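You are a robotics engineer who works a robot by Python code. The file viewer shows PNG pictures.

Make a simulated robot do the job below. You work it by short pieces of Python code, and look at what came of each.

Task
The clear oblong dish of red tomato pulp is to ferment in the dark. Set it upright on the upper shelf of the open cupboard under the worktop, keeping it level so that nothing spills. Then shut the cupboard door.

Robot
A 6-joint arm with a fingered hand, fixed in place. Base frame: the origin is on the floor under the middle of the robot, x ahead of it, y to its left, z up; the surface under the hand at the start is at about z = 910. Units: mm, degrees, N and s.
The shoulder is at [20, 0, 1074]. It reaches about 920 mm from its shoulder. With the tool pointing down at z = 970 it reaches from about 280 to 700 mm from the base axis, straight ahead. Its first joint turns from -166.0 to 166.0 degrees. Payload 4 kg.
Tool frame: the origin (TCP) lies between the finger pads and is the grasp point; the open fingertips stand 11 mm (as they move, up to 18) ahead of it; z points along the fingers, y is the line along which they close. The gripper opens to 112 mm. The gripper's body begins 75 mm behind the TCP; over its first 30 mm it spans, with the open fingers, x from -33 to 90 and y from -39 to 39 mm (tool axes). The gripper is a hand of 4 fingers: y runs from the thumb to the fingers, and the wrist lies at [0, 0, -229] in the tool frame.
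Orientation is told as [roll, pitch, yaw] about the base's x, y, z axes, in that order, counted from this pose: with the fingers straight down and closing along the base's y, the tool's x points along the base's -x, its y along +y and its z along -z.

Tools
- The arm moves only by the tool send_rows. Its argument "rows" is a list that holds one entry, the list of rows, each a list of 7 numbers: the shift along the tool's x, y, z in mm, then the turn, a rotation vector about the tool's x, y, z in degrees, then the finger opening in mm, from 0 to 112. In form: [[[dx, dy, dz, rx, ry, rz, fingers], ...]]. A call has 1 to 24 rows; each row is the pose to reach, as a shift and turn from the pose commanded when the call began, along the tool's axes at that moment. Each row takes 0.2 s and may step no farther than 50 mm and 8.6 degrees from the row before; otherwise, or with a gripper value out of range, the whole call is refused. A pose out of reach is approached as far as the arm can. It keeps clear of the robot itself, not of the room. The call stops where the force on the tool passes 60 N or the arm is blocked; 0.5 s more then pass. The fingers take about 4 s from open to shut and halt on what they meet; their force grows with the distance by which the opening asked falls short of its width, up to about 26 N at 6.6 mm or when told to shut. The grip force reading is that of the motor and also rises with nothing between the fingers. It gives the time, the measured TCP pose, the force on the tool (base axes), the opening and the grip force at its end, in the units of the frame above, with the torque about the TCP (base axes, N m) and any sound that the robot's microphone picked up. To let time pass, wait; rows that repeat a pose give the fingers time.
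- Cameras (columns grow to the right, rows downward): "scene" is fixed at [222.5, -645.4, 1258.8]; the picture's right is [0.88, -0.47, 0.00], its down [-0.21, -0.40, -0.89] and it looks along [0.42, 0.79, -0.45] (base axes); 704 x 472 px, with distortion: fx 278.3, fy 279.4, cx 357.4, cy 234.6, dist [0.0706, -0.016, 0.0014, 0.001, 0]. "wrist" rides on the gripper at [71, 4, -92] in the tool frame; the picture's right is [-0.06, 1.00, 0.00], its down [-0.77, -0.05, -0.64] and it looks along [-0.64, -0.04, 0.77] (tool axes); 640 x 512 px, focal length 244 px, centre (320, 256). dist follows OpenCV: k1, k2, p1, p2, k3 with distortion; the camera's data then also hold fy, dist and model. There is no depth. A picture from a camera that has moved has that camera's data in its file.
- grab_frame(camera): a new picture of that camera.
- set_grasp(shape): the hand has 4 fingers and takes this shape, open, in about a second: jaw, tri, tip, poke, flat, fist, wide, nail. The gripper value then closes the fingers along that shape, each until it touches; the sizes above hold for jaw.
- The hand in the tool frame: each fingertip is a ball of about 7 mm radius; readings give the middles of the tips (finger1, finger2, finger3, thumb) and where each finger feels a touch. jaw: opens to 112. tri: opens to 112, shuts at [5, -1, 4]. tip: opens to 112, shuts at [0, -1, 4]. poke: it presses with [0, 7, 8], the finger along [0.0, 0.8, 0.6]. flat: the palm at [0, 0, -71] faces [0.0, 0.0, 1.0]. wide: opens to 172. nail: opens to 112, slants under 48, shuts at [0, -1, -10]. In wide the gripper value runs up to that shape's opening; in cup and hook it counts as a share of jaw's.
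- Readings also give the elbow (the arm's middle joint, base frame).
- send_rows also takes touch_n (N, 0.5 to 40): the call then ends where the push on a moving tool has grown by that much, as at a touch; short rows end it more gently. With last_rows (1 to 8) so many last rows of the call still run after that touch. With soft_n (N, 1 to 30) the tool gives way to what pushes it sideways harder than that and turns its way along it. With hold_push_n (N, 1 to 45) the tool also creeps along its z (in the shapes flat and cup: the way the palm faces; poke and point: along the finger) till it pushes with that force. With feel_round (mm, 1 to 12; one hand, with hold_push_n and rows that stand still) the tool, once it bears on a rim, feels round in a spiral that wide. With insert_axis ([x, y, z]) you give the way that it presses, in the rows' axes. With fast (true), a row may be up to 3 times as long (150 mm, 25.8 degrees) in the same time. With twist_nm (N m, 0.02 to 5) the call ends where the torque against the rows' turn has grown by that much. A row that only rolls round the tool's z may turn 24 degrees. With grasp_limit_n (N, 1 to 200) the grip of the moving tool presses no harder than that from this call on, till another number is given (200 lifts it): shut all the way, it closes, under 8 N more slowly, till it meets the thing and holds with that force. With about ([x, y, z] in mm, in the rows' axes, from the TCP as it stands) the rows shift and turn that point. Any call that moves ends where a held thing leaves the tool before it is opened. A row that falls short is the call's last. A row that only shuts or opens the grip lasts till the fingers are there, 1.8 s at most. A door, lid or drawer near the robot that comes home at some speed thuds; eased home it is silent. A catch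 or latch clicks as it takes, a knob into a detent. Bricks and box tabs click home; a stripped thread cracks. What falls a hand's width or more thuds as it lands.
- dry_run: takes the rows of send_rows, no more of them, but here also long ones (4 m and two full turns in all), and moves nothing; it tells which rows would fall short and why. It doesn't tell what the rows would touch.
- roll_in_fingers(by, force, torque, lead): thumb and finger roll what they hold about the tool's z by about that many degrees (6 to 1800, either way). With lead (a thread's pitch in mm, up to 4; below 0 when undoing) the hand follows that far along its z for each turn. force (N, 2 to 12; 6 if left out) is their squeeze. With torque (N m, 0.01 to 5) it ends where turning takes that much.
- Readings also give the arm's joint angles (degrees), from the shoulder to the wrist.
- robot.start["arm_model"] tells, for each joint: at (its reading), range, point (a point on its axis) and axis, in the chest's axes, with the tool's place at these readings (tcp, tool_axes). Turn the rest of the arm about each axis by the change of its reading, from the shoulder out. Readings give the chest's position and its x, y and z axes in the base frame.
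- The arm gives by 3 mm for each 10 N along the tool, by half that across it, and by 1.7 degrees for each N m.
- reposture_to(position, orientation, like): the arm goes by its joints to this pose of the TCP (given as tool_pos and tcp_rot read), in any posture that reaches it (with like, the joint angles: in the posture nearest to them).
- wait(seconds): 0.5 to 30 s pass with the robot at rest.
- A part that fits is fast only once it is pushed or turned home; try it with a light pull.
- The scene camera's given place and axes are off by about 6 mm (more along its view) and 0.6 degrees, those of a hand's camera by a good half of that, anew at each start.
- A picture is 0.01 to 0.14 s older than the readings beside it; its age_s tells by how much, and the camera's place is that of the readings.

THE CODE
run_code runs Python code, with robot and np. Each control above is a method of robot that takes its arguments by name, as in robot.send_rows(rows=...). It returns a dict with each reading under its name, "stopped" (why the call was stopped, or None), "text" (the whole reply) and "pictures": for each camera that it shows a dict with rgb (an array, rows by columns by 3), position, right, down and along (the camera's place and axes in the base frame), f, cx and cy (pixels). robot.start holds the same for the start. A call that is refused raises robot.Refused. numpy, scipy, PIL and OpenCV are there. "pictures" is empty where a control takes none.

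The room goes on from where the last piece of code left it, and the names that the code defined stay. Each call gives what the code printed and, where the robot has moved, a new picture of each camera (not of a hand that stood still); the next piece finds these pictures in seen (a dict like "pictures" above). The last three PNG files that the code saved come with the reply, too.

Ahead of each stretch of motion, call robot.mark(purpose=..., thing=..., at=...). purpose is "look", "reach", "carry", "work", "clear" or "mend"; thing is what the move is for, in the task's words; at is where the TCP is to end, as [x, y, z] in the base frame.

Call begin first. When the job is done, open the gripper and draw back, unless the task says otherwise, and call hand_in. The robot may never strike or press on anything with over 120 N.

Request:
begin()

```text
The code runs in /workdir/runs/start0.
t: 0.0
tool_pos: [232.6, 324.4, 1199.0]
tcp_rot: [0.0, 0.0, 0.0]
contact_force: [0.4, 0.0, 0.6]
torque: [-0.01, 0.02, -0.01]
opening: 111.7
gripper_force: 0.1
shape: jaw
fingertips: [[18.9, 61.9, 6.2], [0.4, 61.6, 5.5], [-18.4, 62.3, 5.1], [0.2, -64.0, 2.9]]
joint angles: [-56.6, 7.2, 0.0, 94.9, -0.1, 77.9, -33.3]
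elbow: [66.7, 69.9, 1454.5]
chest position: [0.1, 0.0, 1074.6]
chest axes: [[1.0, 0.0, 0.0], [0.0, 1.0, 0.0], [0.0, 0.0, 1.0]]
at 0 s; pictures: scene, wrist
```

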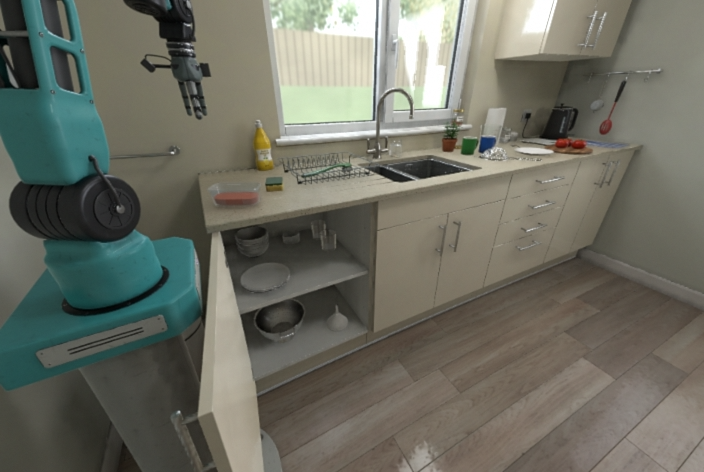

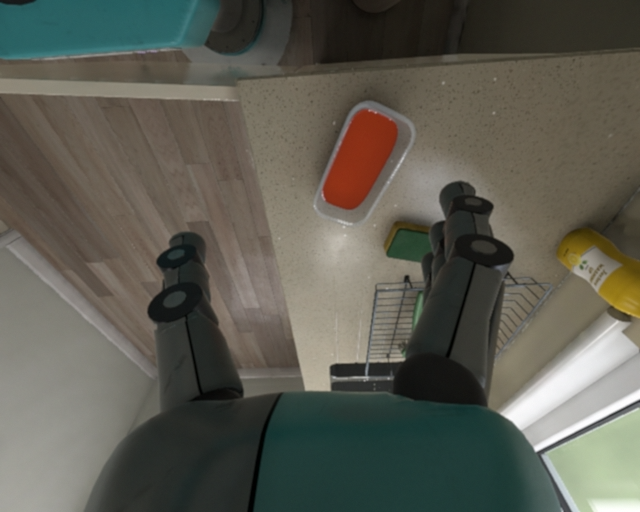

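```python
import numpy as np, cv2, json
from PIL import Image
s=robot.start
for k,v in s.items():
    if k!='pictures': print(k, v)
for c,p in s['pictures'].items():
    print(c,{k:(v if k!='rgb' else v.shape) for k,v in p.items()})
def crop(rgb,x0,y0,x1,y1,sc,name):
    im=Image.fromarray(rgb[y0:y1,x0:x1]).resize(((x1-x0)*sc,(y1-y0)*sc),Image.LANCZOS); im.save(name)
crop(s['pictures']['scene']['rgb'],150,140,430,472,4,'a.png')
crop(s['pictures']['wrist']['rgb'],220,40,480,280,4,'b.png')
```

```text
stopped None
text t: 0.0
tool_pos: [232.6, 324.4, 1199.0]
tcp_rot: [0.0, 0.0, 0.0]
contact_force: [0.4, 0.0, 0.6]
torque: [-0.01, 0.02, -0.01]
opening: 111.7
gripper_force: 0.1
shape: jaw
fingertips: [[18.9, 61.9, 6.2], [0.4, 61.6, 5.5], [-18.4, 62.3, 5.1], [0.2, -64.0, 2.9]]
joint angles: [-56.6, 7.2, 0.0, 94.9, -0.1, 77.9, -33.3]
elbow: [66.7, 69.9, 1454.5]
chest position: [0.1, 0.0, 1074.6]
chest axes: [[1.0, 0.0, 0.0], [0.0, 1.0, 0.0], [0.0, 0.0, 1.0]]
t 0.0
tool_pos [232.6, 324.4, 1199.0]
tcp_rot [0.0, 0.0, 0.0]
contact_force [0.4, 0.0, 0.6]
torque [-0.01, 0.02, -0.01]
opening 111.7
gripper_force 0.1
shape jaw
fingertips [[18.9, 61.9, 6.2], [0.4, 61.6, 5.5], [-18.4, 62.3, 5.1], [0.2, -64.0, 2.9]]
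joint angles [-56.6, 7.2, 0.0, 94.9, -0.1, 77.9, -33.3]
elbow [66.7, 69.9, 1454.5]
chest position [0.1, 0.0, 1074.6]
chest axes [[1.0, 0.0, 0.0], [0.0, 1.0, 0.0], [0.0, 0.0, 1.0]]
arm_model {'at': [-56.59, 7.22, 0.0, 94.92, -0.08, 77.88, -33.33], 'range': [[-164.0, 164.0], [-84.0, 118.0], [0.0, 0.0], [2.0, 147.0], [-84.0, 84.0], [-115.0, 115.0], [-172.0, 172.0]], 'point': [[20.0, 0.0, -164.7], [20.0, 0.0, 0.0], [28.1, 12.2, 115.6], [67.2, 71.6, 380.7], [192.1, 260.9, 370.1], [233.7, 324.3, 353.8], [233.7, 324.3, 283.8]], 'axis': [[0.0, 0.0, -1.0], [-0.8348, 0.5506, 0.0], [0.0, 0.0, 0.0], [-0.8348, 0.5506, 0.0], [-0.1157, -0.1755, -0.9777], [-0.8356, 0.5494, 0.0003], [-0.0004, 0.0, -1.0]], 'slides': [False, False, False, False, False, False, False], 'tcp': [233.7, 324.3, 125.0], 'tool_axes': [[-1.0, 0.0, 0.0004], [0.0, 1.0, 0.0], [-0.0004, 0.0, -1.0]]}
scene {'position': array([ 222.5, -645.4, 1258.8]), 'right': array([ 0.8805, -0.4741,  0.    ]), 'down': array([-0.2145, -0.3982, -0.8919]), 'along': array([ 0.4229,  0.7852, -0.4523]), 'f': 278.3, 'cx': 357.4, 'cy': 234.6, 'fy': 279.4, 'dist': array([ 0.0706, -0.016 ,  0.0014,  0.001 ,  0.    ]), 'model': 'radial', 'age_s': 0.04, 'rgb': (472, 704, 3)}
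wrist {'position': array([ 163.2,  328.9, 1291.9]), 'right': array([6.190e-02, 9.981e-01, 7.000e-04]), 'down': array([ 0.766 , -0.0481,  0.6411]), 'along': array([ 0.6399, -0.0392, -0.7674]), 'f': 243.7, 'cx': 320.0, 'cy': 256.0, 'age_s': 0.031, 'rgb': (512, 640, 3)}
at 0 s; pictures: a.png, b.png
```

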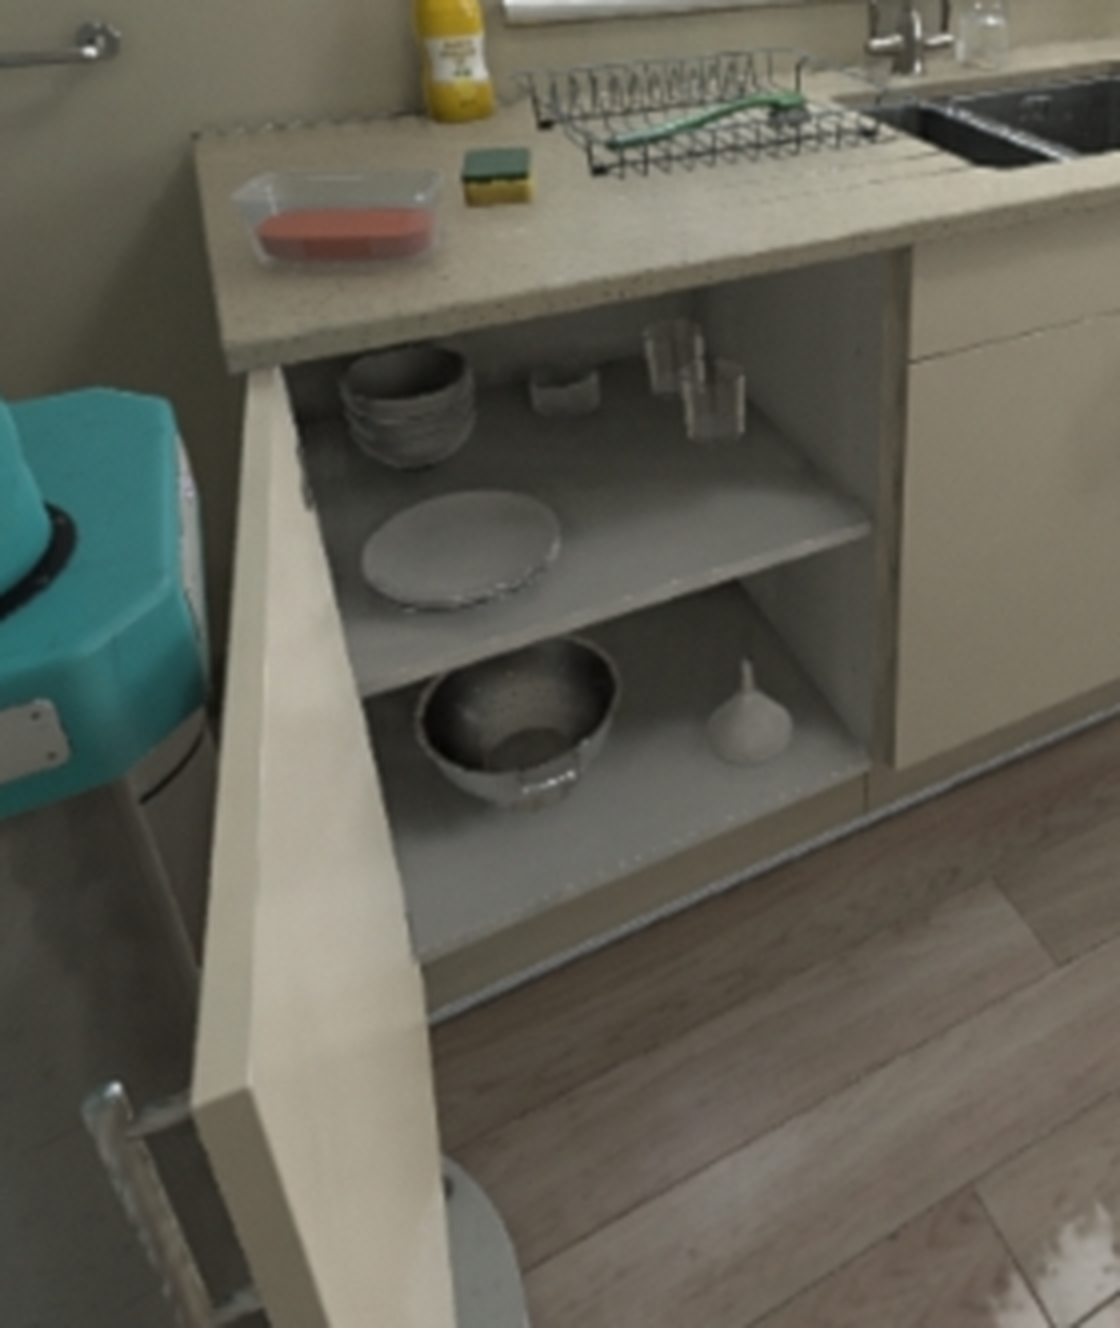

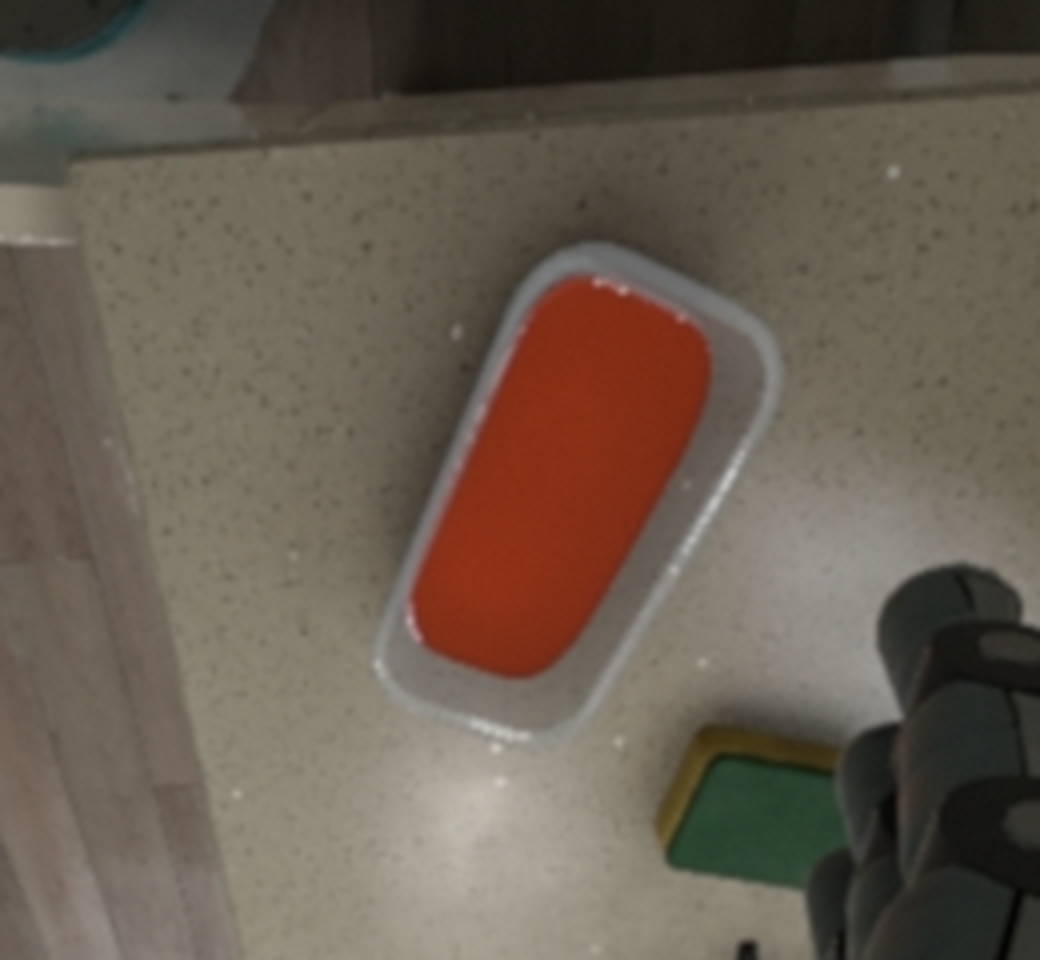

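```python
S=s['pictures']['scene']; W0=s['pictures']['wrist']
def ray(c,u,v):
    fy=c.get('fy',c['f'])
    if 'dist' in c and c['dist'] is not None:
        K=np.array([[c['f'],0,c['cx']],[0,fy,c['cy']],[0,0,1]])
        x,y=cv2.undistortPointsIter(np.array([[[u,v]]],float),K,np.array(c['dist'],float),None,None,(cv2.TERM_CRITERIA_COUNT|cv2.TERM_CRITERIA_EPS,100,1e-10))[0,0]
    else:
        x=(u-c['cx'])/c['f']; y=(v-c['cy'])/fy
    d=np.array(c['along'])+x*np.array(c['right'])+y*np.array(c['down'])
    return np.array(c['position'],float), d/np.linalg.norm(d)
def hit(c,u,v,ax,val):
    o,d=ray(c,u,v); t=(val-o[ax])/d[ax]; return o+t*d
def proj(c,P):
    P=np.atleast_2d(np.array(P,float))-np.array(c['position'])
    x=P@np.array(c['right']);y=P@np.array(c['down']);z=P@np.array(c['along'])
    x=x/z;y=y/z
    if 'dist' in c and c['dist'] is not None:
        k1,k2,p1,p2,k3=c['dist']; r2=x*x+y*y
        rad=1+k1*r2+k2*r2**2+k3*r2**3
        x,y=x*rad+2*p1*x*y+p2*(r2+2*x*x), y*rad+p1*(r2+2*y*y)+2*p2*x*y
    return np.c_[c['f']*x+c['cx'], c.get('fy',c['f'])*y+c['cy']]
def tri(obs):
    A=np.zeros((3,3));b=np.zeros(3);R=[]
    for c,u,v in obs:
        o,d=ray(c,u,v); M=np.eye(3)-np.outer(d,d); A+=M;b+=M@o;R.append((M,o))
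    P=np.linalg.solve(A,b)
    return P,[np.linalg.norm(M@(P-o)) for M,o in R]
np.set_printoptions(precision=1,suppress=True)
def A(u,v): return 150+(u+.5)/4-.5,140+(v+.5)/4-.5
def B(u,v): return 220+(u+.5)/4-.5,40+(v+.5)/4-.5
print('corner',tri([(S,*A(228,350)),(W0,*B(70,163))]))
for n,uv in dict(corner=A(228,350),back=A(196,137),f1=A(910,222),f2=(641,145)).items(): print(n,hit(S,*uv,2,910))
for n,uv in dict(corner=B(70,163),left=B(1036,86),front=B(243,958),f2=(304,388)).items(): print(n,hit(W0,*uv,2,910))
crop(S['rgb'],195,170,295,220,12,'a.png')
crop(W0['rgb'],0,0,320,160,4,'b.png')
crop(S['rgb'],0,0,352,472,3,'c.png')
```

```text
corner (array([186.7, 220.7, 904.6]), [np.float64(2.4480544895782588), np.float64(2.4480544895782845)])
corner [189.6 208.  910. ]
back [191.3 865.2 910. ]
f1 [773.3 217.8 910. ]
f2 [2807.5  224.4  910. ]
corner [184.  222.1 910. ]
left [183.4 522.6 910. ]
front [542.9 217.5 910. ]
f2 [1118.2  210.   910. ]
at 0 s; pictures: a.png, b.png, c.png
```

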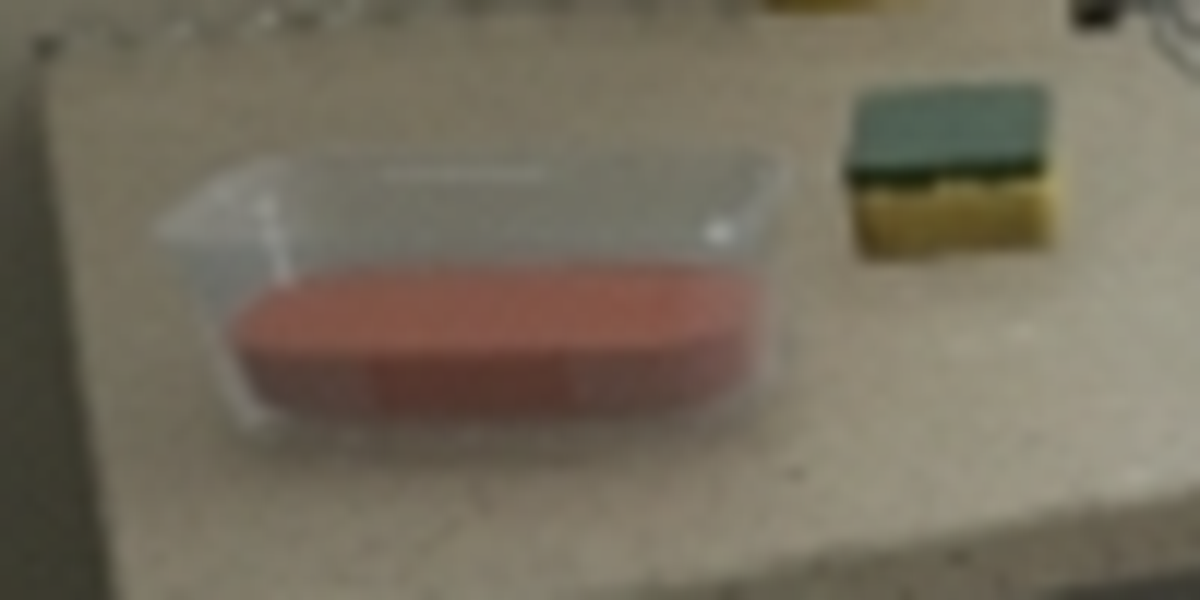

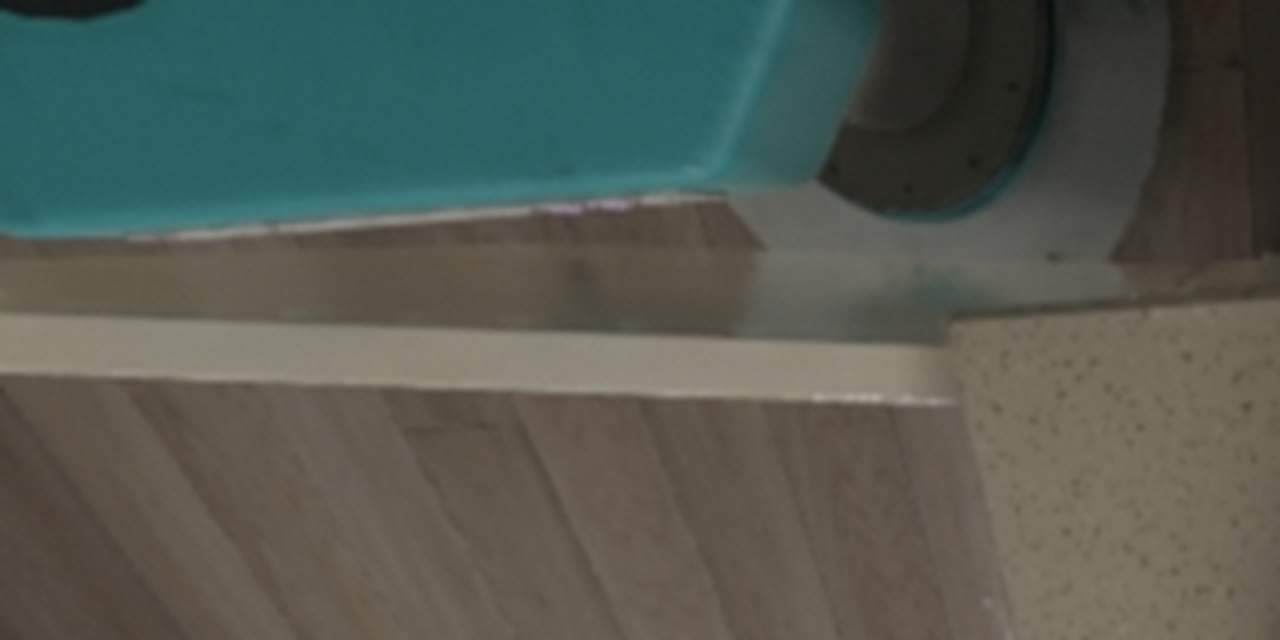

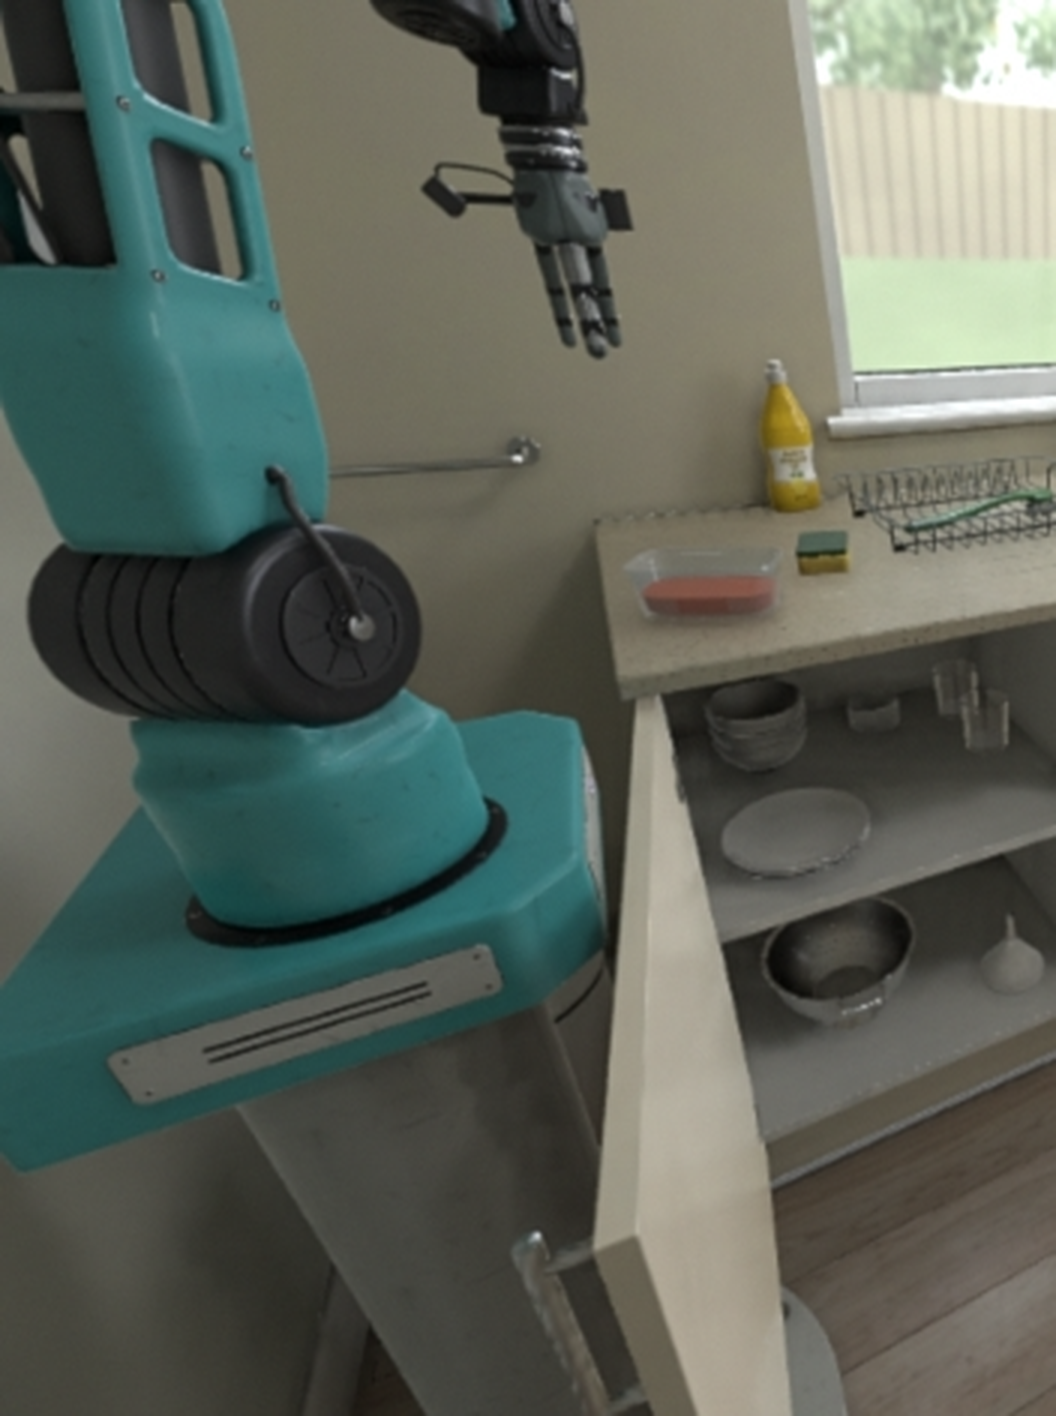

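```python
def Bb(u,v): return (u+.5)/4-.5,(v+.5)/4-.5
for z in (875,870):
  print(z)
  for n,uv in dict(o1=Bb(0,314),i1=Bb(0,374),o2=Bb(940,343),i2=Bb(950,404)).items(): print(n,hit(W0,*uv,2,z))
  for n,uv in dict(o1=A(192,1106),i1=A(248,1088),o2=A(248,373),i2=A(277,369)).items(): print(n,hit(S,*uv,2,z))
print('wt bottom',hit(S,*A(230,372),1,212),hit(S,*A(910,244),1,217))
for y in (240,258,270,280):
  print(y)
  for n,uv in dict(shelfR=A(868,519),shelfRb=A(868,533),shelfL=A(360,686),floorR=A(866,762),floorL=A(420,957),sideTop=A(890,255),sideBot=A(872,765),nextdoorTop=A(912,248),nextdoorBot=A(895,767)).items(): print('  ',n,hit(S,*uv,1,y))
crop(S['rgb'],215,195,395,345,7,'a.png')
fr=[robot.grab_frame(camera='scene') for i in range(8)]
print(fr[0].keys())
```

```text
875
o1 [ 163. -115.  875.]
i1 [ 179.4 -130.6  875. ]
o2 [191.3 207.2 875. ]
i2 [209.4 205.6 875. ]
o1 [ 147.7 -341.1  875. ]
i1 [ 163.8 -343.9  875. ]
o2 [197.  241.7 875. ]
i2 [216.5 238.9 875. ]
870
o1 [ 163.  -120.3  870. ]
i1 [ 179.6 -136.1  870. ]
o2 [191.6 205.7 870. ]
i2 [210.  204.1 870. ]
o1 [ 146.7 -337.2  870. ]
i1 [ 163. -340.  870.]
o2 [196.7 253.3 870. ]
i2 [216.4 250.5 870. ]
wt bottom [187.  212.  891.2] [773.6 217.  888. ]
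240
   shelfR [745.6 240.  566.4]
   shelfRb [745.9 240.  547.8]
   shelfL [220.8 240.  558.7]
   floorR [748.3 240.  208. ]
   floorL [219.6 240.  203.3]
   sideTop [765.4 240.  870.7]
   sideBot [757.1 240.  198.8]
   nextdoorTop [790.9 240.  873.5]
   nextdoorBot [791.1 240.  179. ]
258
   shelfR [756.2 258.  552.3]
   shelfRb [756.5 258.  533.3]
   shelfL [220.8 258.  544.4]
   floorR [759.  258.  186.7]
   floorL [219.6 258.  181.9]
   sideTop [776.5 258.  862.8]
   sideBot [768.  258.  177.3]
   nextdoorTop [802.4 258.  865.7]
   nextdoorBot [802.7 258.  157.1]
270
   shelfR [763.3 270.  542.9]
   shelfRb [763.6 270.  523.7]
   shelfL [220.7 270.  534.9]
   floorR [766.1 270.  172.4]
   floorL [219.5 270.  167.6]
   sideTop [783.8 270.  857.5]
   sideBot [775.2 270.  162.9]
   nextdoorTop [810.1 270.  860.5]
   nextdoorBot [810.4 270.  142.4]
280
   shelfR [769.2 280.  535.1]
   shelfRb [769.5 280.  515.7]
   shelfL [220.7 280.  527. ]
   floorR [772.1 280.  160.6]
   floorL [219.5 280.  155.6]
   sideTop [790.  280.  853.2]
   sideBot [781.2 280.  151. ]
   nextdoorTop [816.5 280.  856.1]
   nextdoorBot [816.8 280.  130.2]
dict_keys(['stopped', 'text', 'taken', 'pictures'])
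at 0 s; pictures: a.png
```

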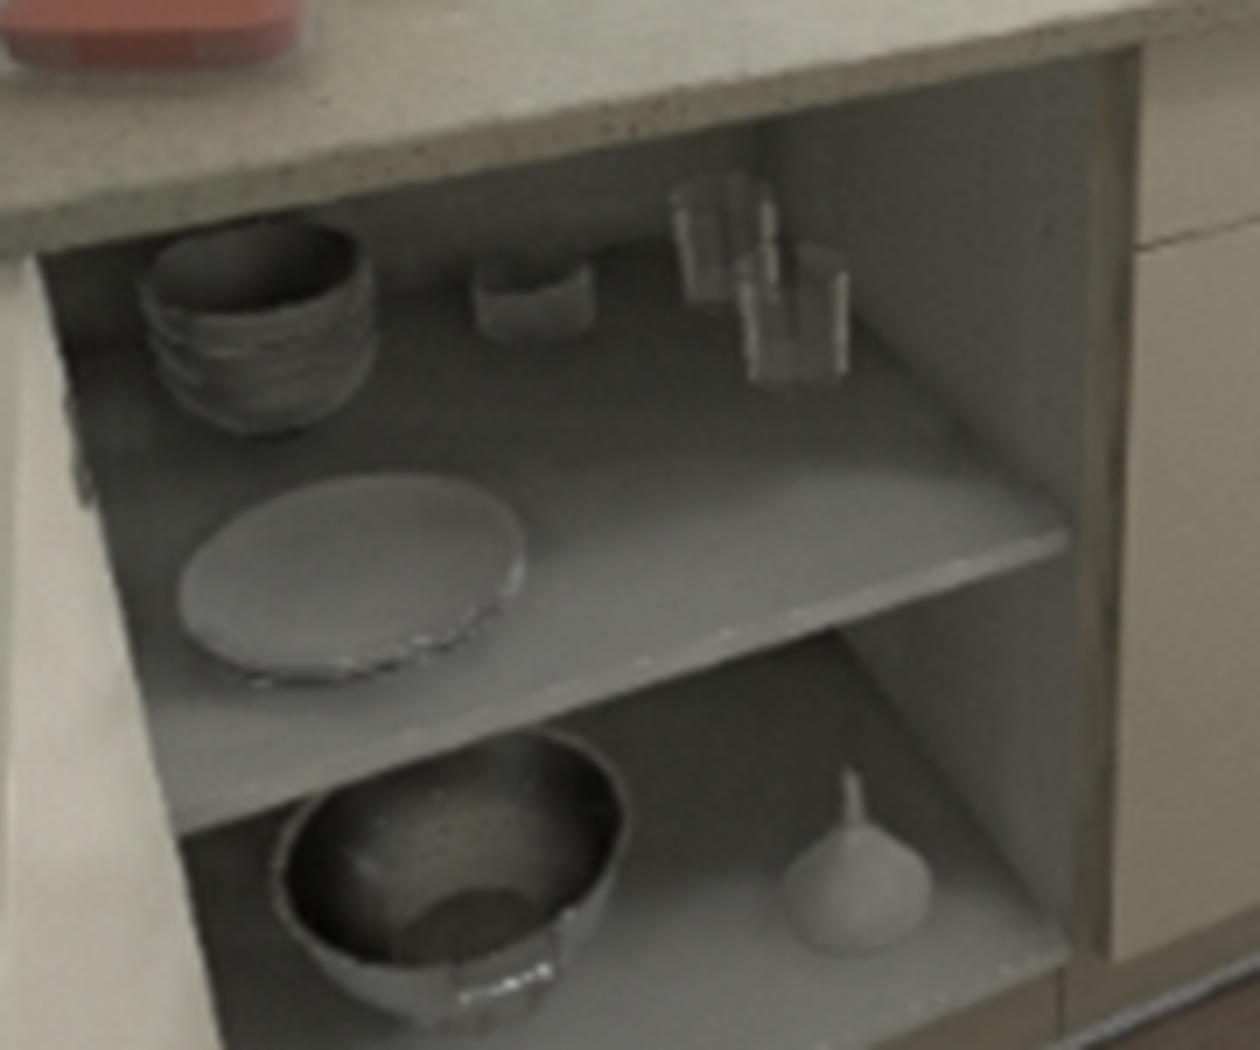

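```python
def avg(cam,n=8):
    fr=[robot.grab_frame(camera=cam)['pictures'][cam] for i in range(n)]
    c=dict(fr[-1]); c['rgb']=np.clip(np.mean([f['rgb'].astype(float) for f in fr],0)+.5,0,255).astype(np.uint8); return c
S0=avg('scene',12); W0=avg('wrist',12)
def enh(rgb,x0,y0,x1,y1,sc,name,pts=None,lines=None,gamma=1.0,stretch=True):
    a=rgb[y0:y1,x0:x1].astype(float)
    if stretch:
        lo,hi=np.percentile(a,0.5),np.percentile(a,99.7); a=np.clip((a-lo)/(hi-lo),0,1)
    else: a=a/255
    a=(a**gamma*255).astype(np.uint8)
    im=cv2.resize(a,None,fx=sc,fy=sc,interpolation=cv2.INTER_CUBIC)
    f=lambda p:(int(round((p[0]-x0+.5)*sc-.5)),int(round((p[1]-y0+.5)*sc-.5)))
    if pts is not None:
        for p in pts: cv2.circle(im,f(p),3,(255,0,255),-1)
    if lines is not None:
        for L in lines:
            for p,q in zip(L[:-1],L[1:]): cv2.line(im,f(p),f(q),(0,255,255),1)
    Image.fromarray(im).save(name)
from scipy.spatial.transform import Rotation as Rot
from scipy.optimize import least_squares
AM=s['arm_model']; CH=np.array([0,0,1074.3])
q0=np.array(AM['at']); PT=np.array(AM['point'])+CH; AX=np.array(AM['axis']); RNG=np.array(AM['range'])
R0=np.diag([-1.,1,-1])
def fk(q):
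    R=np.eye(3);t=np.zeros(3);pts=[];Rs=[]
    for i in range(7):
        p=R@PT[i]+t; pts.append(p)
        if i!=2:
            a=R@AX[i]; a/=np.linalg.norm(a)
            Ri=Rot.from_rotvec(a*np.radians(q[i]-q0[i])).as_matrix()
            R=Ri@R; t=Ri@(t-p)+p
        Rs.append(R)
    return R@(np.array(AM['tcp'])+CH)+t, R@np.array(AM['tool_axes']).T, np.array(pts), Rs
print(fk(np.array([0,0,0,90,0,0,0]))[2])
print(fk(np.array([0,0,0,0,0,0,0]))[2])
tips=np.array(s['tool_pos'])+np.array(s['fingertips'])@R0.T
enh(S0['rgb'],110,0,230,130,8,'a.png',pts=proj(S0,np.r_[tips,PT[4:],[W0['position']]]),gamma=0.7)
enh(S0['rgb'],200,175,270,215,16,'b.png')
enh(W0['rgb'],300,90,430,235,8,'c.png')
```

```text
[[  20.     0.   909.6]
 [  20.     0.  1074.3]
 [  20.    -0.  1190.8]
 [  57.2    0.  1462.8]
 [ 281.2   -0.  1500.1]
 [ 358.7    0.1 1500.1]
 [ 428.7    0.1 1500.1]]
[[  20.     0.   909.6]
 [  20.     0.  1074.3]
 [  20.    -0.  1190.8]
 [  57.2    0.  1462.8]
 [  19.9   -0.  1686.7]
 [  19.9    0.1 1764.3]
 [  19.9    0.  1834.3]]
at 0 s; pictures: a.png, b.png, c.png
```

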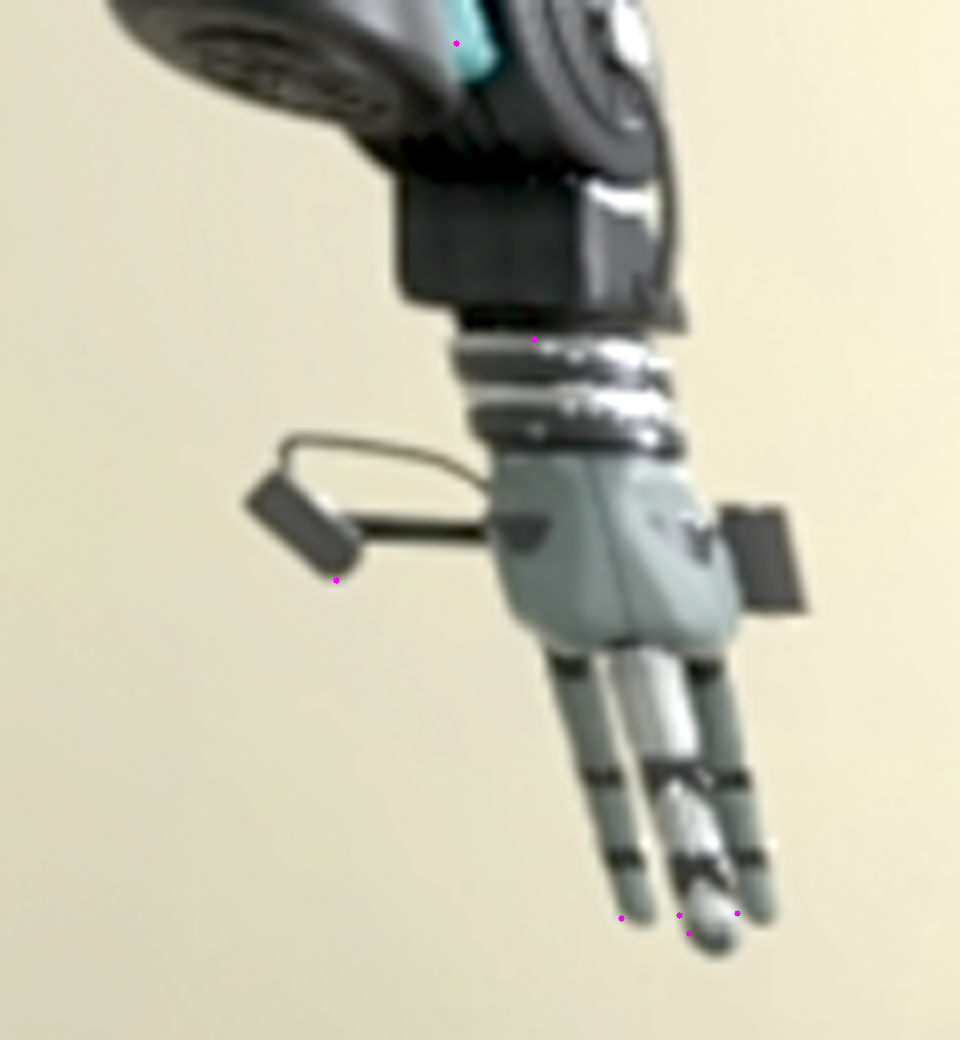

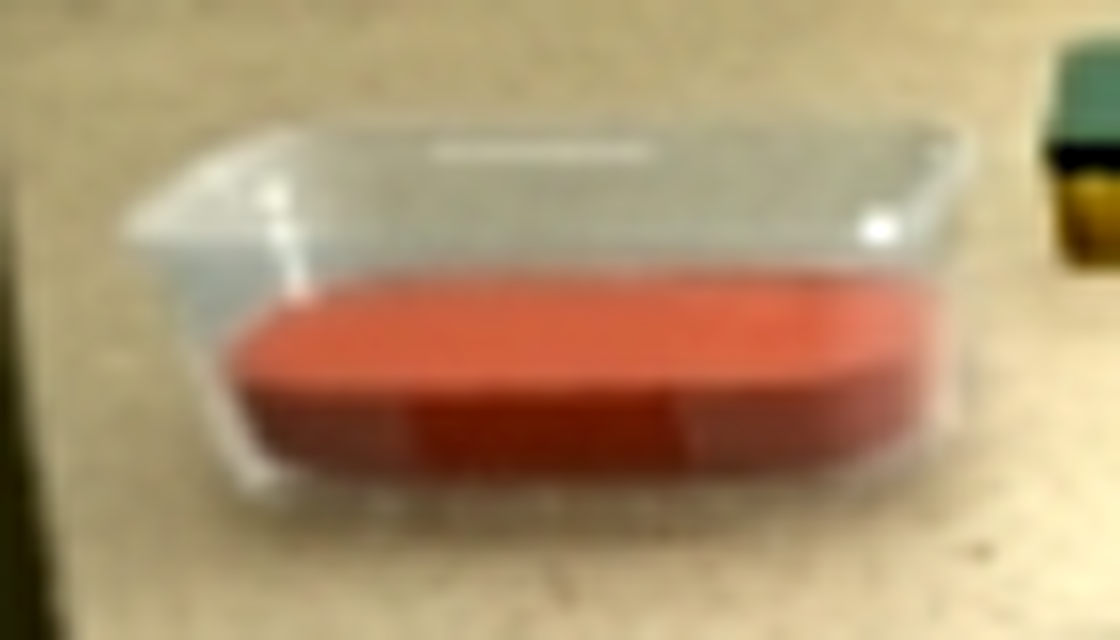

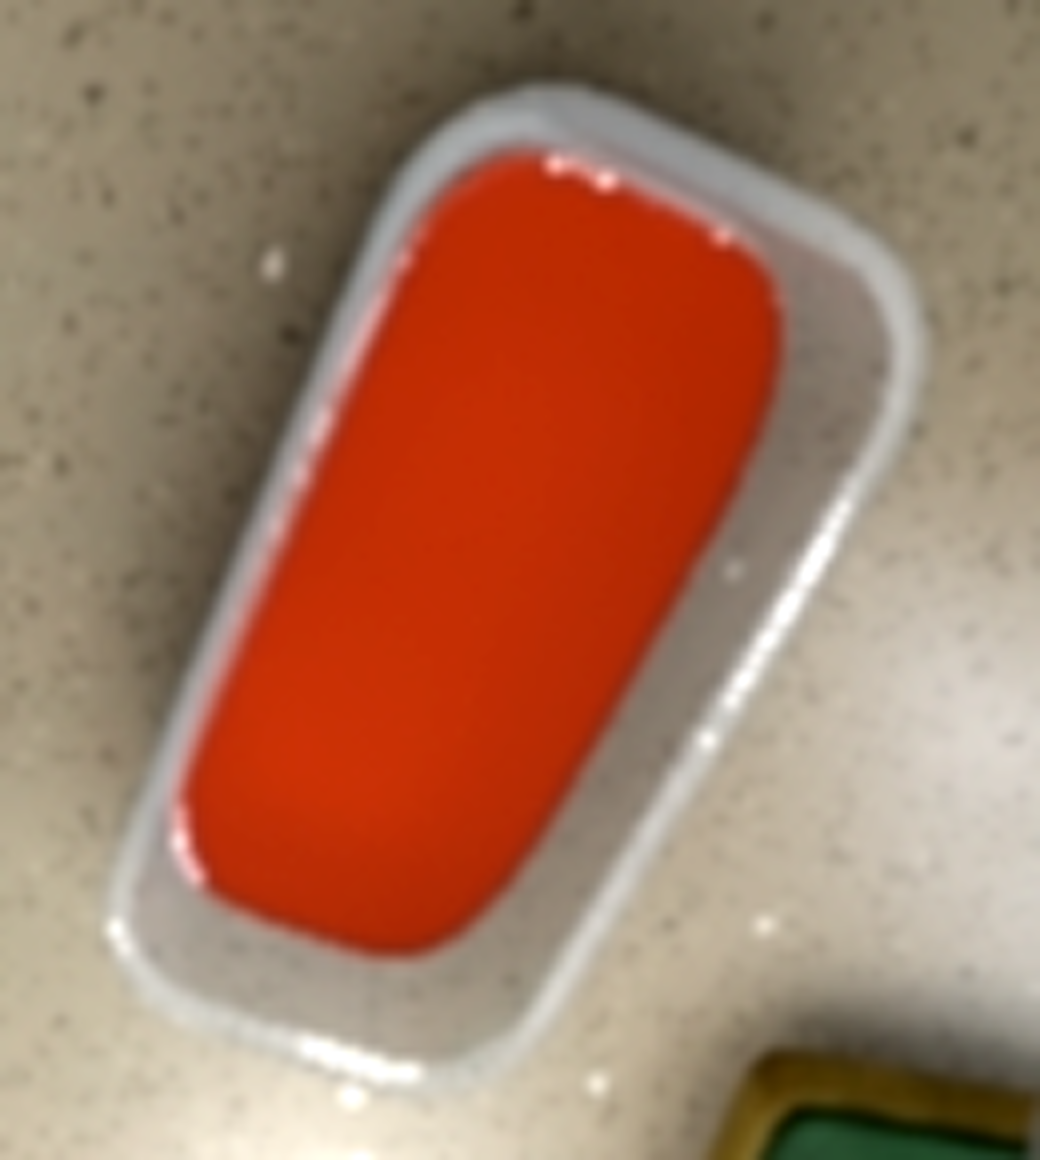

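```python
def C(x0,y0,sc): return lambda u,v:(x0+(u+.5)/sc-.5,y0+(v+.5)/sc-.5)
from scipy.ndimage import map_coordinates, gaussian_filter
def edge(c,p,q,n=12,w=2.5):
    g=c['rgb'].astype(float); p=np.array(p,float);q=np.array(q,float); d=(q-p)/np.linalg.norm(q-p); nn=np.array([-d[1],d[0]]); out=[]
    ts=np.arange(-w-1,w+1.01,.1)
    for a in np.linspace(0,1,n):
        m=p+a*(q-p); prof=0
        for o in (-1.5,-.5,.5,1.5):
            P=m+o*d+ts[:,None]*nn
            prof=prof+np.stack([map_coordinates(g[...,k],[P[:,1],P[:,0]],order=3,mode='nearest') for k in range(3)],1)
        gr=np.linalg.norm(prof[10:]-prof[:-10],axis=1); i=np.argmax(gr[5:-5])+5
        out.append(m+ts[i+5]*nn)
    return np.array(out)
E={}
E['s_wtb']=edge(S0,A(300,365),A(880,250),14)   # worktop lower front edge
E['s_left']=edge(S0,A(198,160),A(224,330),8)
E['s_next']=edge(S0,A(911,270),A(896,750),10)
E['s_shelfb']=edge(S0,A(380,692),A(730,579),10)
E['w_front']=edge(W0,(240,105),(299,360),14)
E['w_left']=edge(W0,(245,80),(470,62.5),14,w=2)
E['w_doori']=edge(W0,(5,93),(230,100),12)
E['s_dooro']=edge(S0,A(247,390),A(194,1080),12)
enh(S0['rgb'],180,150,400,440,4,'a.png',pts=np.concatenate([v for k,v in E.items() if k[0]=='s']))
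enh(W0['rgb'],0,0,640,400,2,'b.png',pts=np.concatenate([v for k,v in E.items() if k[0]=='w']+[proj(W0,tips)]))
for k in ('w_front','w_left'): print(k,np.array([hit(W0,*p,2,910)[:2] for p in E[k]]).T)
print(np.array([hit(S0,*p,1,218) for p in E['s_wtb']]).T)
print(np.array([hit(S0,*p,2,910) for p in E['s_left']]).T)
print(np.array([hit(S0,*p,1,240) for p in E['s_next']]).T)
print(np.array([hit(S0,*p,1,270) for p in E['s_shelfb']]).T)
```

```text
w_front [[210.5 234.2 260.2 289.8 320.8 356.2 396.  440.8 491.7 550.4 618.2 698.
  793.  907.8]
 [220.1 220.3 220.5 214.5 219.7 219.7 219.1 218.7 219.  217.8 217.6 216.3
  214.8 213.3]]
w_left [[183.7 183.8 184.1 184.1 184.1 184.4 184.5 184.4 184.4 184.7 184.7 184.7
  184.8 185. ]
 [232.3 254.5 276.7 298.7 320.6 342.4 364.1 385.7 407.1 428.5 449.7 470.8
  491.9 512.8]]
[[232.2 263.2 295.3 328.6 363.2 399.1 436.3 475.  515.2 557.  600.2 645.3
  692.  740.5]
 [218.  218.  218.  218.  218.  218.  218.  218.  218.  218.  218.  218.
  218.  218. ]
 [886.7 886.4 886.8 886.4 887.1 886.7 886.7 887.4 886.9 886.8 887.5 887.
  887.6 887.8]]
[[186.9 186.6 186.6 186.  186.1 186.2 186.3 186.7]
 [757.2 657.1 568.8 490.3 420.  356.9 299.7 247.8]
 [910.  910.  910.  910.  910.  910.  910.  910. ]]
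[[791.6 791.8 791.1 792.3 790.4 790.5 790.1 790.7 789.5 790.7]
 [240.  240.  240.  240.  240.  240.  240.  240.  240.  240. ]
 [850.1 791.6 730.5 665.9 599.1 528.3 454.2 375.9 294.4 207.7]]
[[235.7 270.2 305.8 342.5 380.5 419.9 460.5 502.6 546.1 590.9]
 [270.  270.  270.  270.  270.  270.  270.  270.  270.  270. ]
 [521.5 520.9 520.3 521.1 521.6 521.1 521.1 521.1 521.2 521.9]]
at 0 s; pictures: a.png, b.png
```

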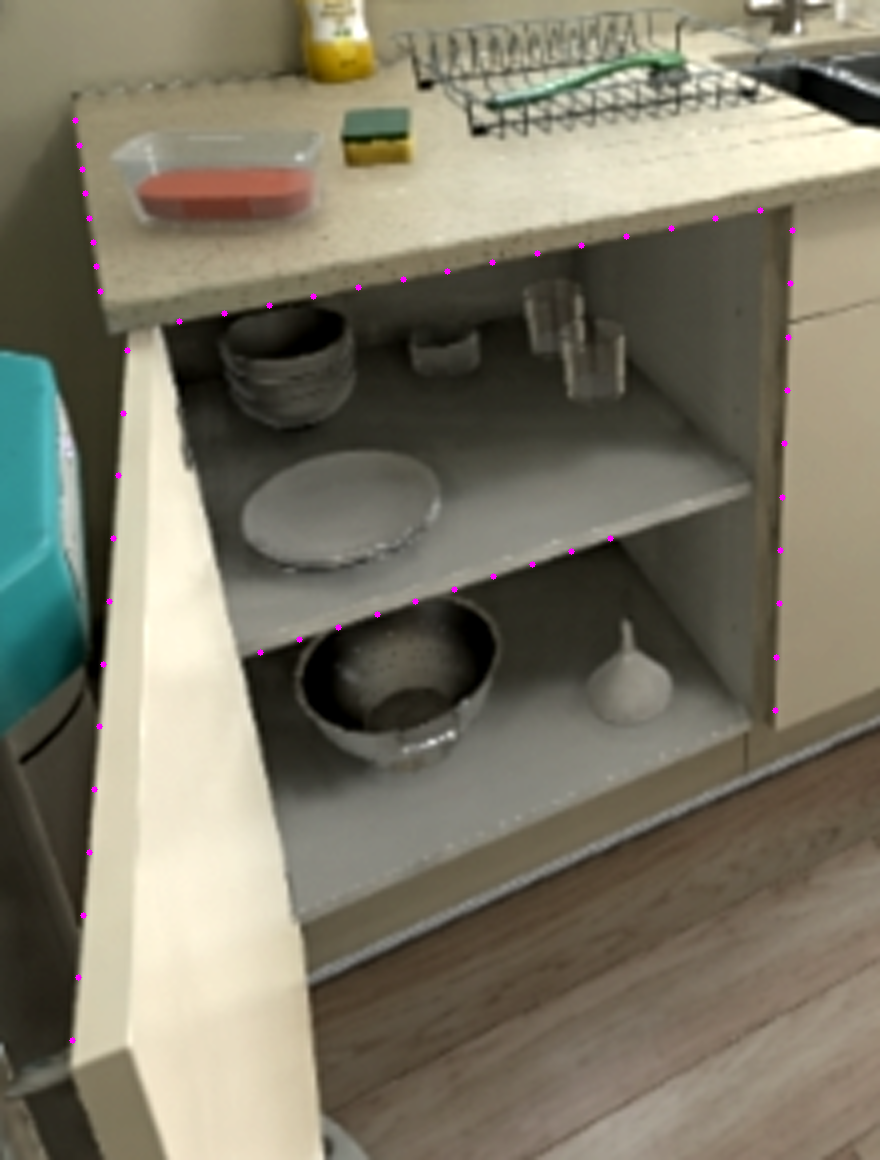

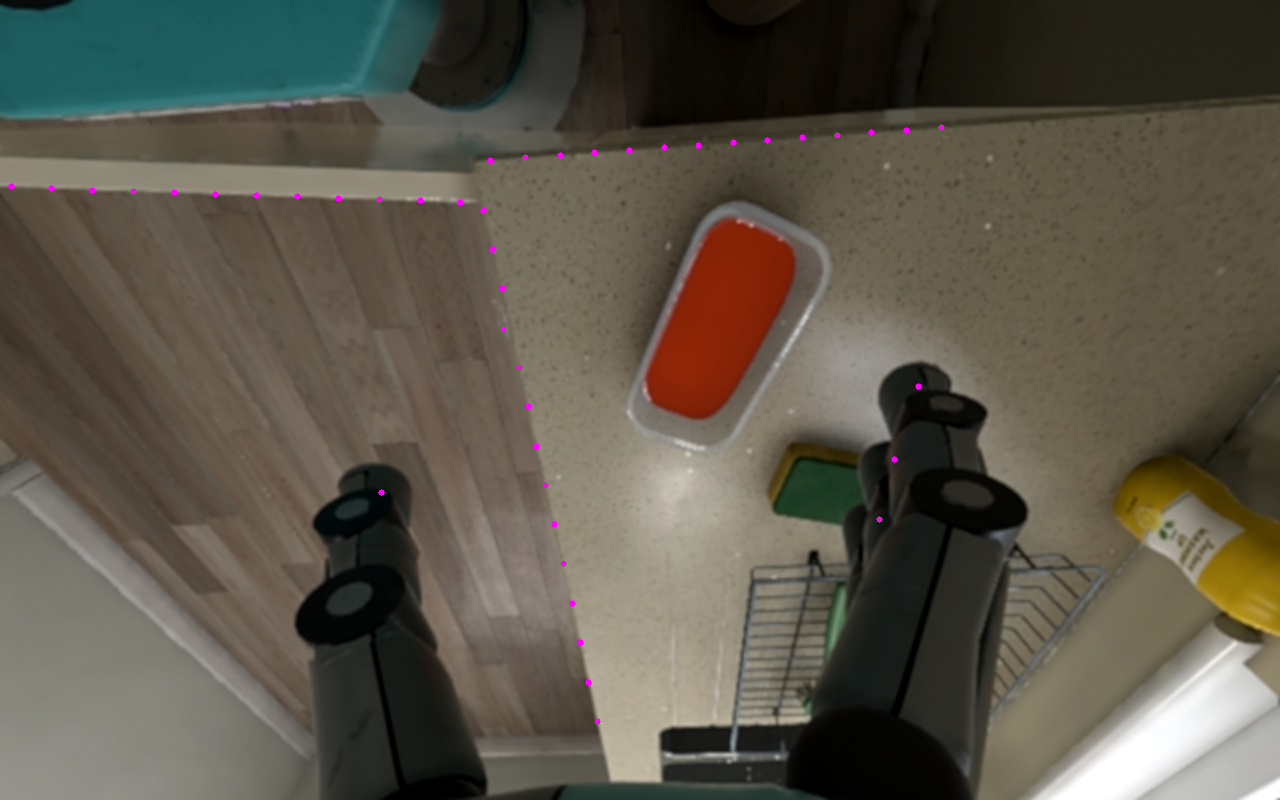

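```python
def adj(c,p):
    # p: shift (cam axes), rotvec deg (cam axes)
    M=np.array([c['right'],c['down'],c['along']],float).T
    M2=M@Rot.from_rotvec(np.radians(p[3:])).as_matrix()
    d=dict(c); d['position']=np.array(c['position'])+M@p[:3]; d['right'],d['down'],d['along']=M2.T; return d
Ca=C(110,0,8); Cb=C(200,175,16); Cc=C(300,90,8)
tip_px=np.array([Ca(638,908),Ca(758,906),Ca(712,931)]); tip_3d=tips[[0,2,3]]
rim_w=np.array([Cc(*p) for p in [(560,82),(640,105),(740,160),(840,212),(905,268),(930,350),(908,440),(840,560),(760,690),(660,855),(560,1010),(500,1075),(430,1097),(320,1072),(210,1035),(135,990),(106,920),(125,830),(185,690),(250,525),(320,360),(385,195),(440,125),(500,92)]])
def rrect(cx,cy,th,L,Wd,r,z,n=8):
    P=[]
    for k,(sx,sy) in enumerate([(1,1),(-1,1),(-1,-1),(1,-1)]):
        for a in np.linspace(0,np.pi/2,n)+k*np.pi/2:
            P.append([sx*(L/2-r)+r*np.cos(a),sy*(Wd/2-r)+r*np.sin(a)])
    P=np.array(P+[P[0]]); c_,s_=np.cos(np.radians(th)),np.sin(np.radians(th))
    return np.c_[cx+P[:,0]*c_-P[:,1]*s_,cy+P[:,0]*s_+P[:,1]*c_,np.full(len(P),z)]
def sd_rr(P,cx,cy,th,L,Wd,r):
    c_,s_=np.cos(np.radians(th)),np.sin(np.radians(th)); d=P[:,:2]-[cx,cy]
    q=np.abs(np.c_[d[:,0]*c_+d[:,1]*s_,-d[:,0]*s_+d[:,1]*c_])-[L/2-r,Wd/2-r]
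    return np.linalg.norm(np.maximum(q,0),axis=1)+np.minimum(q.max(1),0)-r
wf=np.delete(E['w_front'],3,0)
def res(x):
    Sc=adj(S0,x[:6]);Wc=adj(W0,x[6:12]); xl,yf,zb,dth,dx0,zd=x[12:18]; cx,cy,th,L,Wd,r,zr=x[18:25]
    R=[x[:3]/[4,4,7],x[3:6]/.4,x[6:9]/2.5,x[9:12]/.25]
    R.append((proj(Sc,tip_3d)-tip_px).ravel()/.5)
    R.append([(hit(Wc,*p,2,910)[1]-yf)/1.5 for p in wf]); R.append([(hit(Wc,*p,2,910)[0]-xl)/1.5 for p in E['w_left']])
    R.append([(hit(Sc,*p,2,910)[0]-xl)/3 for p in E['s_left']]); R.append([(hit(Sc,*p,1,yf)[2]-zb)/2 for p in E['s_wtb']])
    a=np.array([hit(Sc,*p,1,240)[0] for p in E['s_next']]);R.append((a-a.mean())/2)
    a=np.array([hit(Sc,*p,1,270)[2] for p in E['s_shelfb']]);R.append((a-a.mean())/2)
    R.append((proj(Sc,[xl,yf,910])[0]-A(227,347))/.8)
    for c,k,off in ((Wc,'w_doori',0),(Sc,'s_dooro',18)):
        P=np.array([hit(c,*p,2,zd) for p in E[k]]); R.append((P[:,0]+off-(dx0+(P[:,1]-240)*np.tan(np.radians(dth))))/2)
    R.append([(zb-zd-4)/3])
    R.append(sd_rr(np.array([hit(Wc,*p,2,zr) for p in rim_w]),cx,cy,th,L,Wd,r)/1)
    pr=proj(Sc,rrect(cx,cy,th,L,Wd,r,zr))
    R.append([(pr[:,0].min()-Cb(120,230)[0])/.6,(pr[:,0].max()-Cb(975,150)[0])/.6,(pr[:,1].min()-Cb(600,118)[1])/.6,(pr[:,1].max()-Cb(300,250)[1])/.8])
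    return np.concatenate([np.ravel(a) for a in R])
x=np.r_[np.zeros(12),184,220,882,5,212,878,285,360,-27,170,90,20,970]
o=least_squares(res,x); x=o.x; np.set_printoptions(precision=2,suppress=True)
print(o.cost,x[:6],x[6:12],x[12:18],x[18:],sep='\n'); print(np.sqrt(np.diag(np.linalg.inv(o.jac.T@o.jac))))
PS,PW=x[:6].copy(),x[6:12].copy(); Sc=adj(S0,PS);Wc=adj(W0,PW); DISH=x[18:].copy()
enh(S0['rgb'],200,175,270,215,16,'b.png',lines=[proj(Sc,rrect(*DISH)),proj(Sc,rrect(*DISH[:3],DISH[3]-20,DISH[4]-16,15,910))])
enh(W0['rgb'],300,90,430,235,8,'c.png',lines=[proj(Wc,rrect(*DISH)),proj(Wc,rrect(*DISH[:3],DISH[3]-20,DISH[4]-16,15,910))])
Cd=C(215,195,7)
for y in (240,258,270,280,290):
  print(y,[ (n,hit(Sc,*uv,1,y).round()) for n,uv in dict(shelfR=Cd(1068,524),floorR=Cd(1064,944),side=Cd(1085,540),next=Cd(1128,540),nextBot=Cd(1113,960)).items()])
print('plinth floor',hit(Sc,*A(430,1026),2,0),hit(Sc,*A(866,830),2,0))
```

```text
11.014884711082523
[-5.82 -1.56 -1.67 -0.23 -0.02 -0.08]
[-1.15 -0.61 -0.95  0.25  0.17 -0.35]
[181.11 218.96 885.38   4.88 209.96 881.43]
[288.4  373.38 -24.89 161.45  90.17  26.22 969.97]
[2.85 3.11 4.28 0.19 0.14 0.1  2.38 1.77 2.   0.2  0.2  0.17 1.19 2.98
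 1.96 0.21 1.47 2.91 1.3  2.81 0.42 1.57 1.02 1.43 2.  ]
240 [('shelfR', array([741., 240., 563.])), ('floorR', array([745., 240., 208.])), ('side', array([754., 240., 547.])), ('next', array([787., 240., 536.])), ('nextBot', array([786., 240., 172.]))]
258 [('shelfR', array([752., 258., 549.])), ('floorR', array([755., 258., 186.])), ('side', array([765., 258., 532.])), ('next', array([798., 258., 522.])), ('nextBot', array([798., 258., 150.]))]
270 [('shelfR', array([759., 270., 539.])), ('floorR', array([762., 270., 172.])), ('side', array([772., 270., 523.])), ('next', array([806., 270., 512.])), ('nextBot', array([806., 270., 135.]))]
280 [('shelfR', array([765., 280., 532.])), ('floorR', array([768., 280., 160.])), ('side', array([779., 280., 515.])), ('next', array([813., 280., 504.])), ('nextBot', array([812., 280., 123.]))]
290 [('shelfR', array([771., 290., 524.])), ('floorR', array([774., 290., 148.])), ('side', array([785., 290., 506.])), ('next', array([819., 290., 495.])), ('nextBot', array([818., 290., 110.]))]
plinth floor [206.69 311.81   0.  ] [782.88 305.38   0.  ]
at 0 s; pictures: b.png, c.png
```

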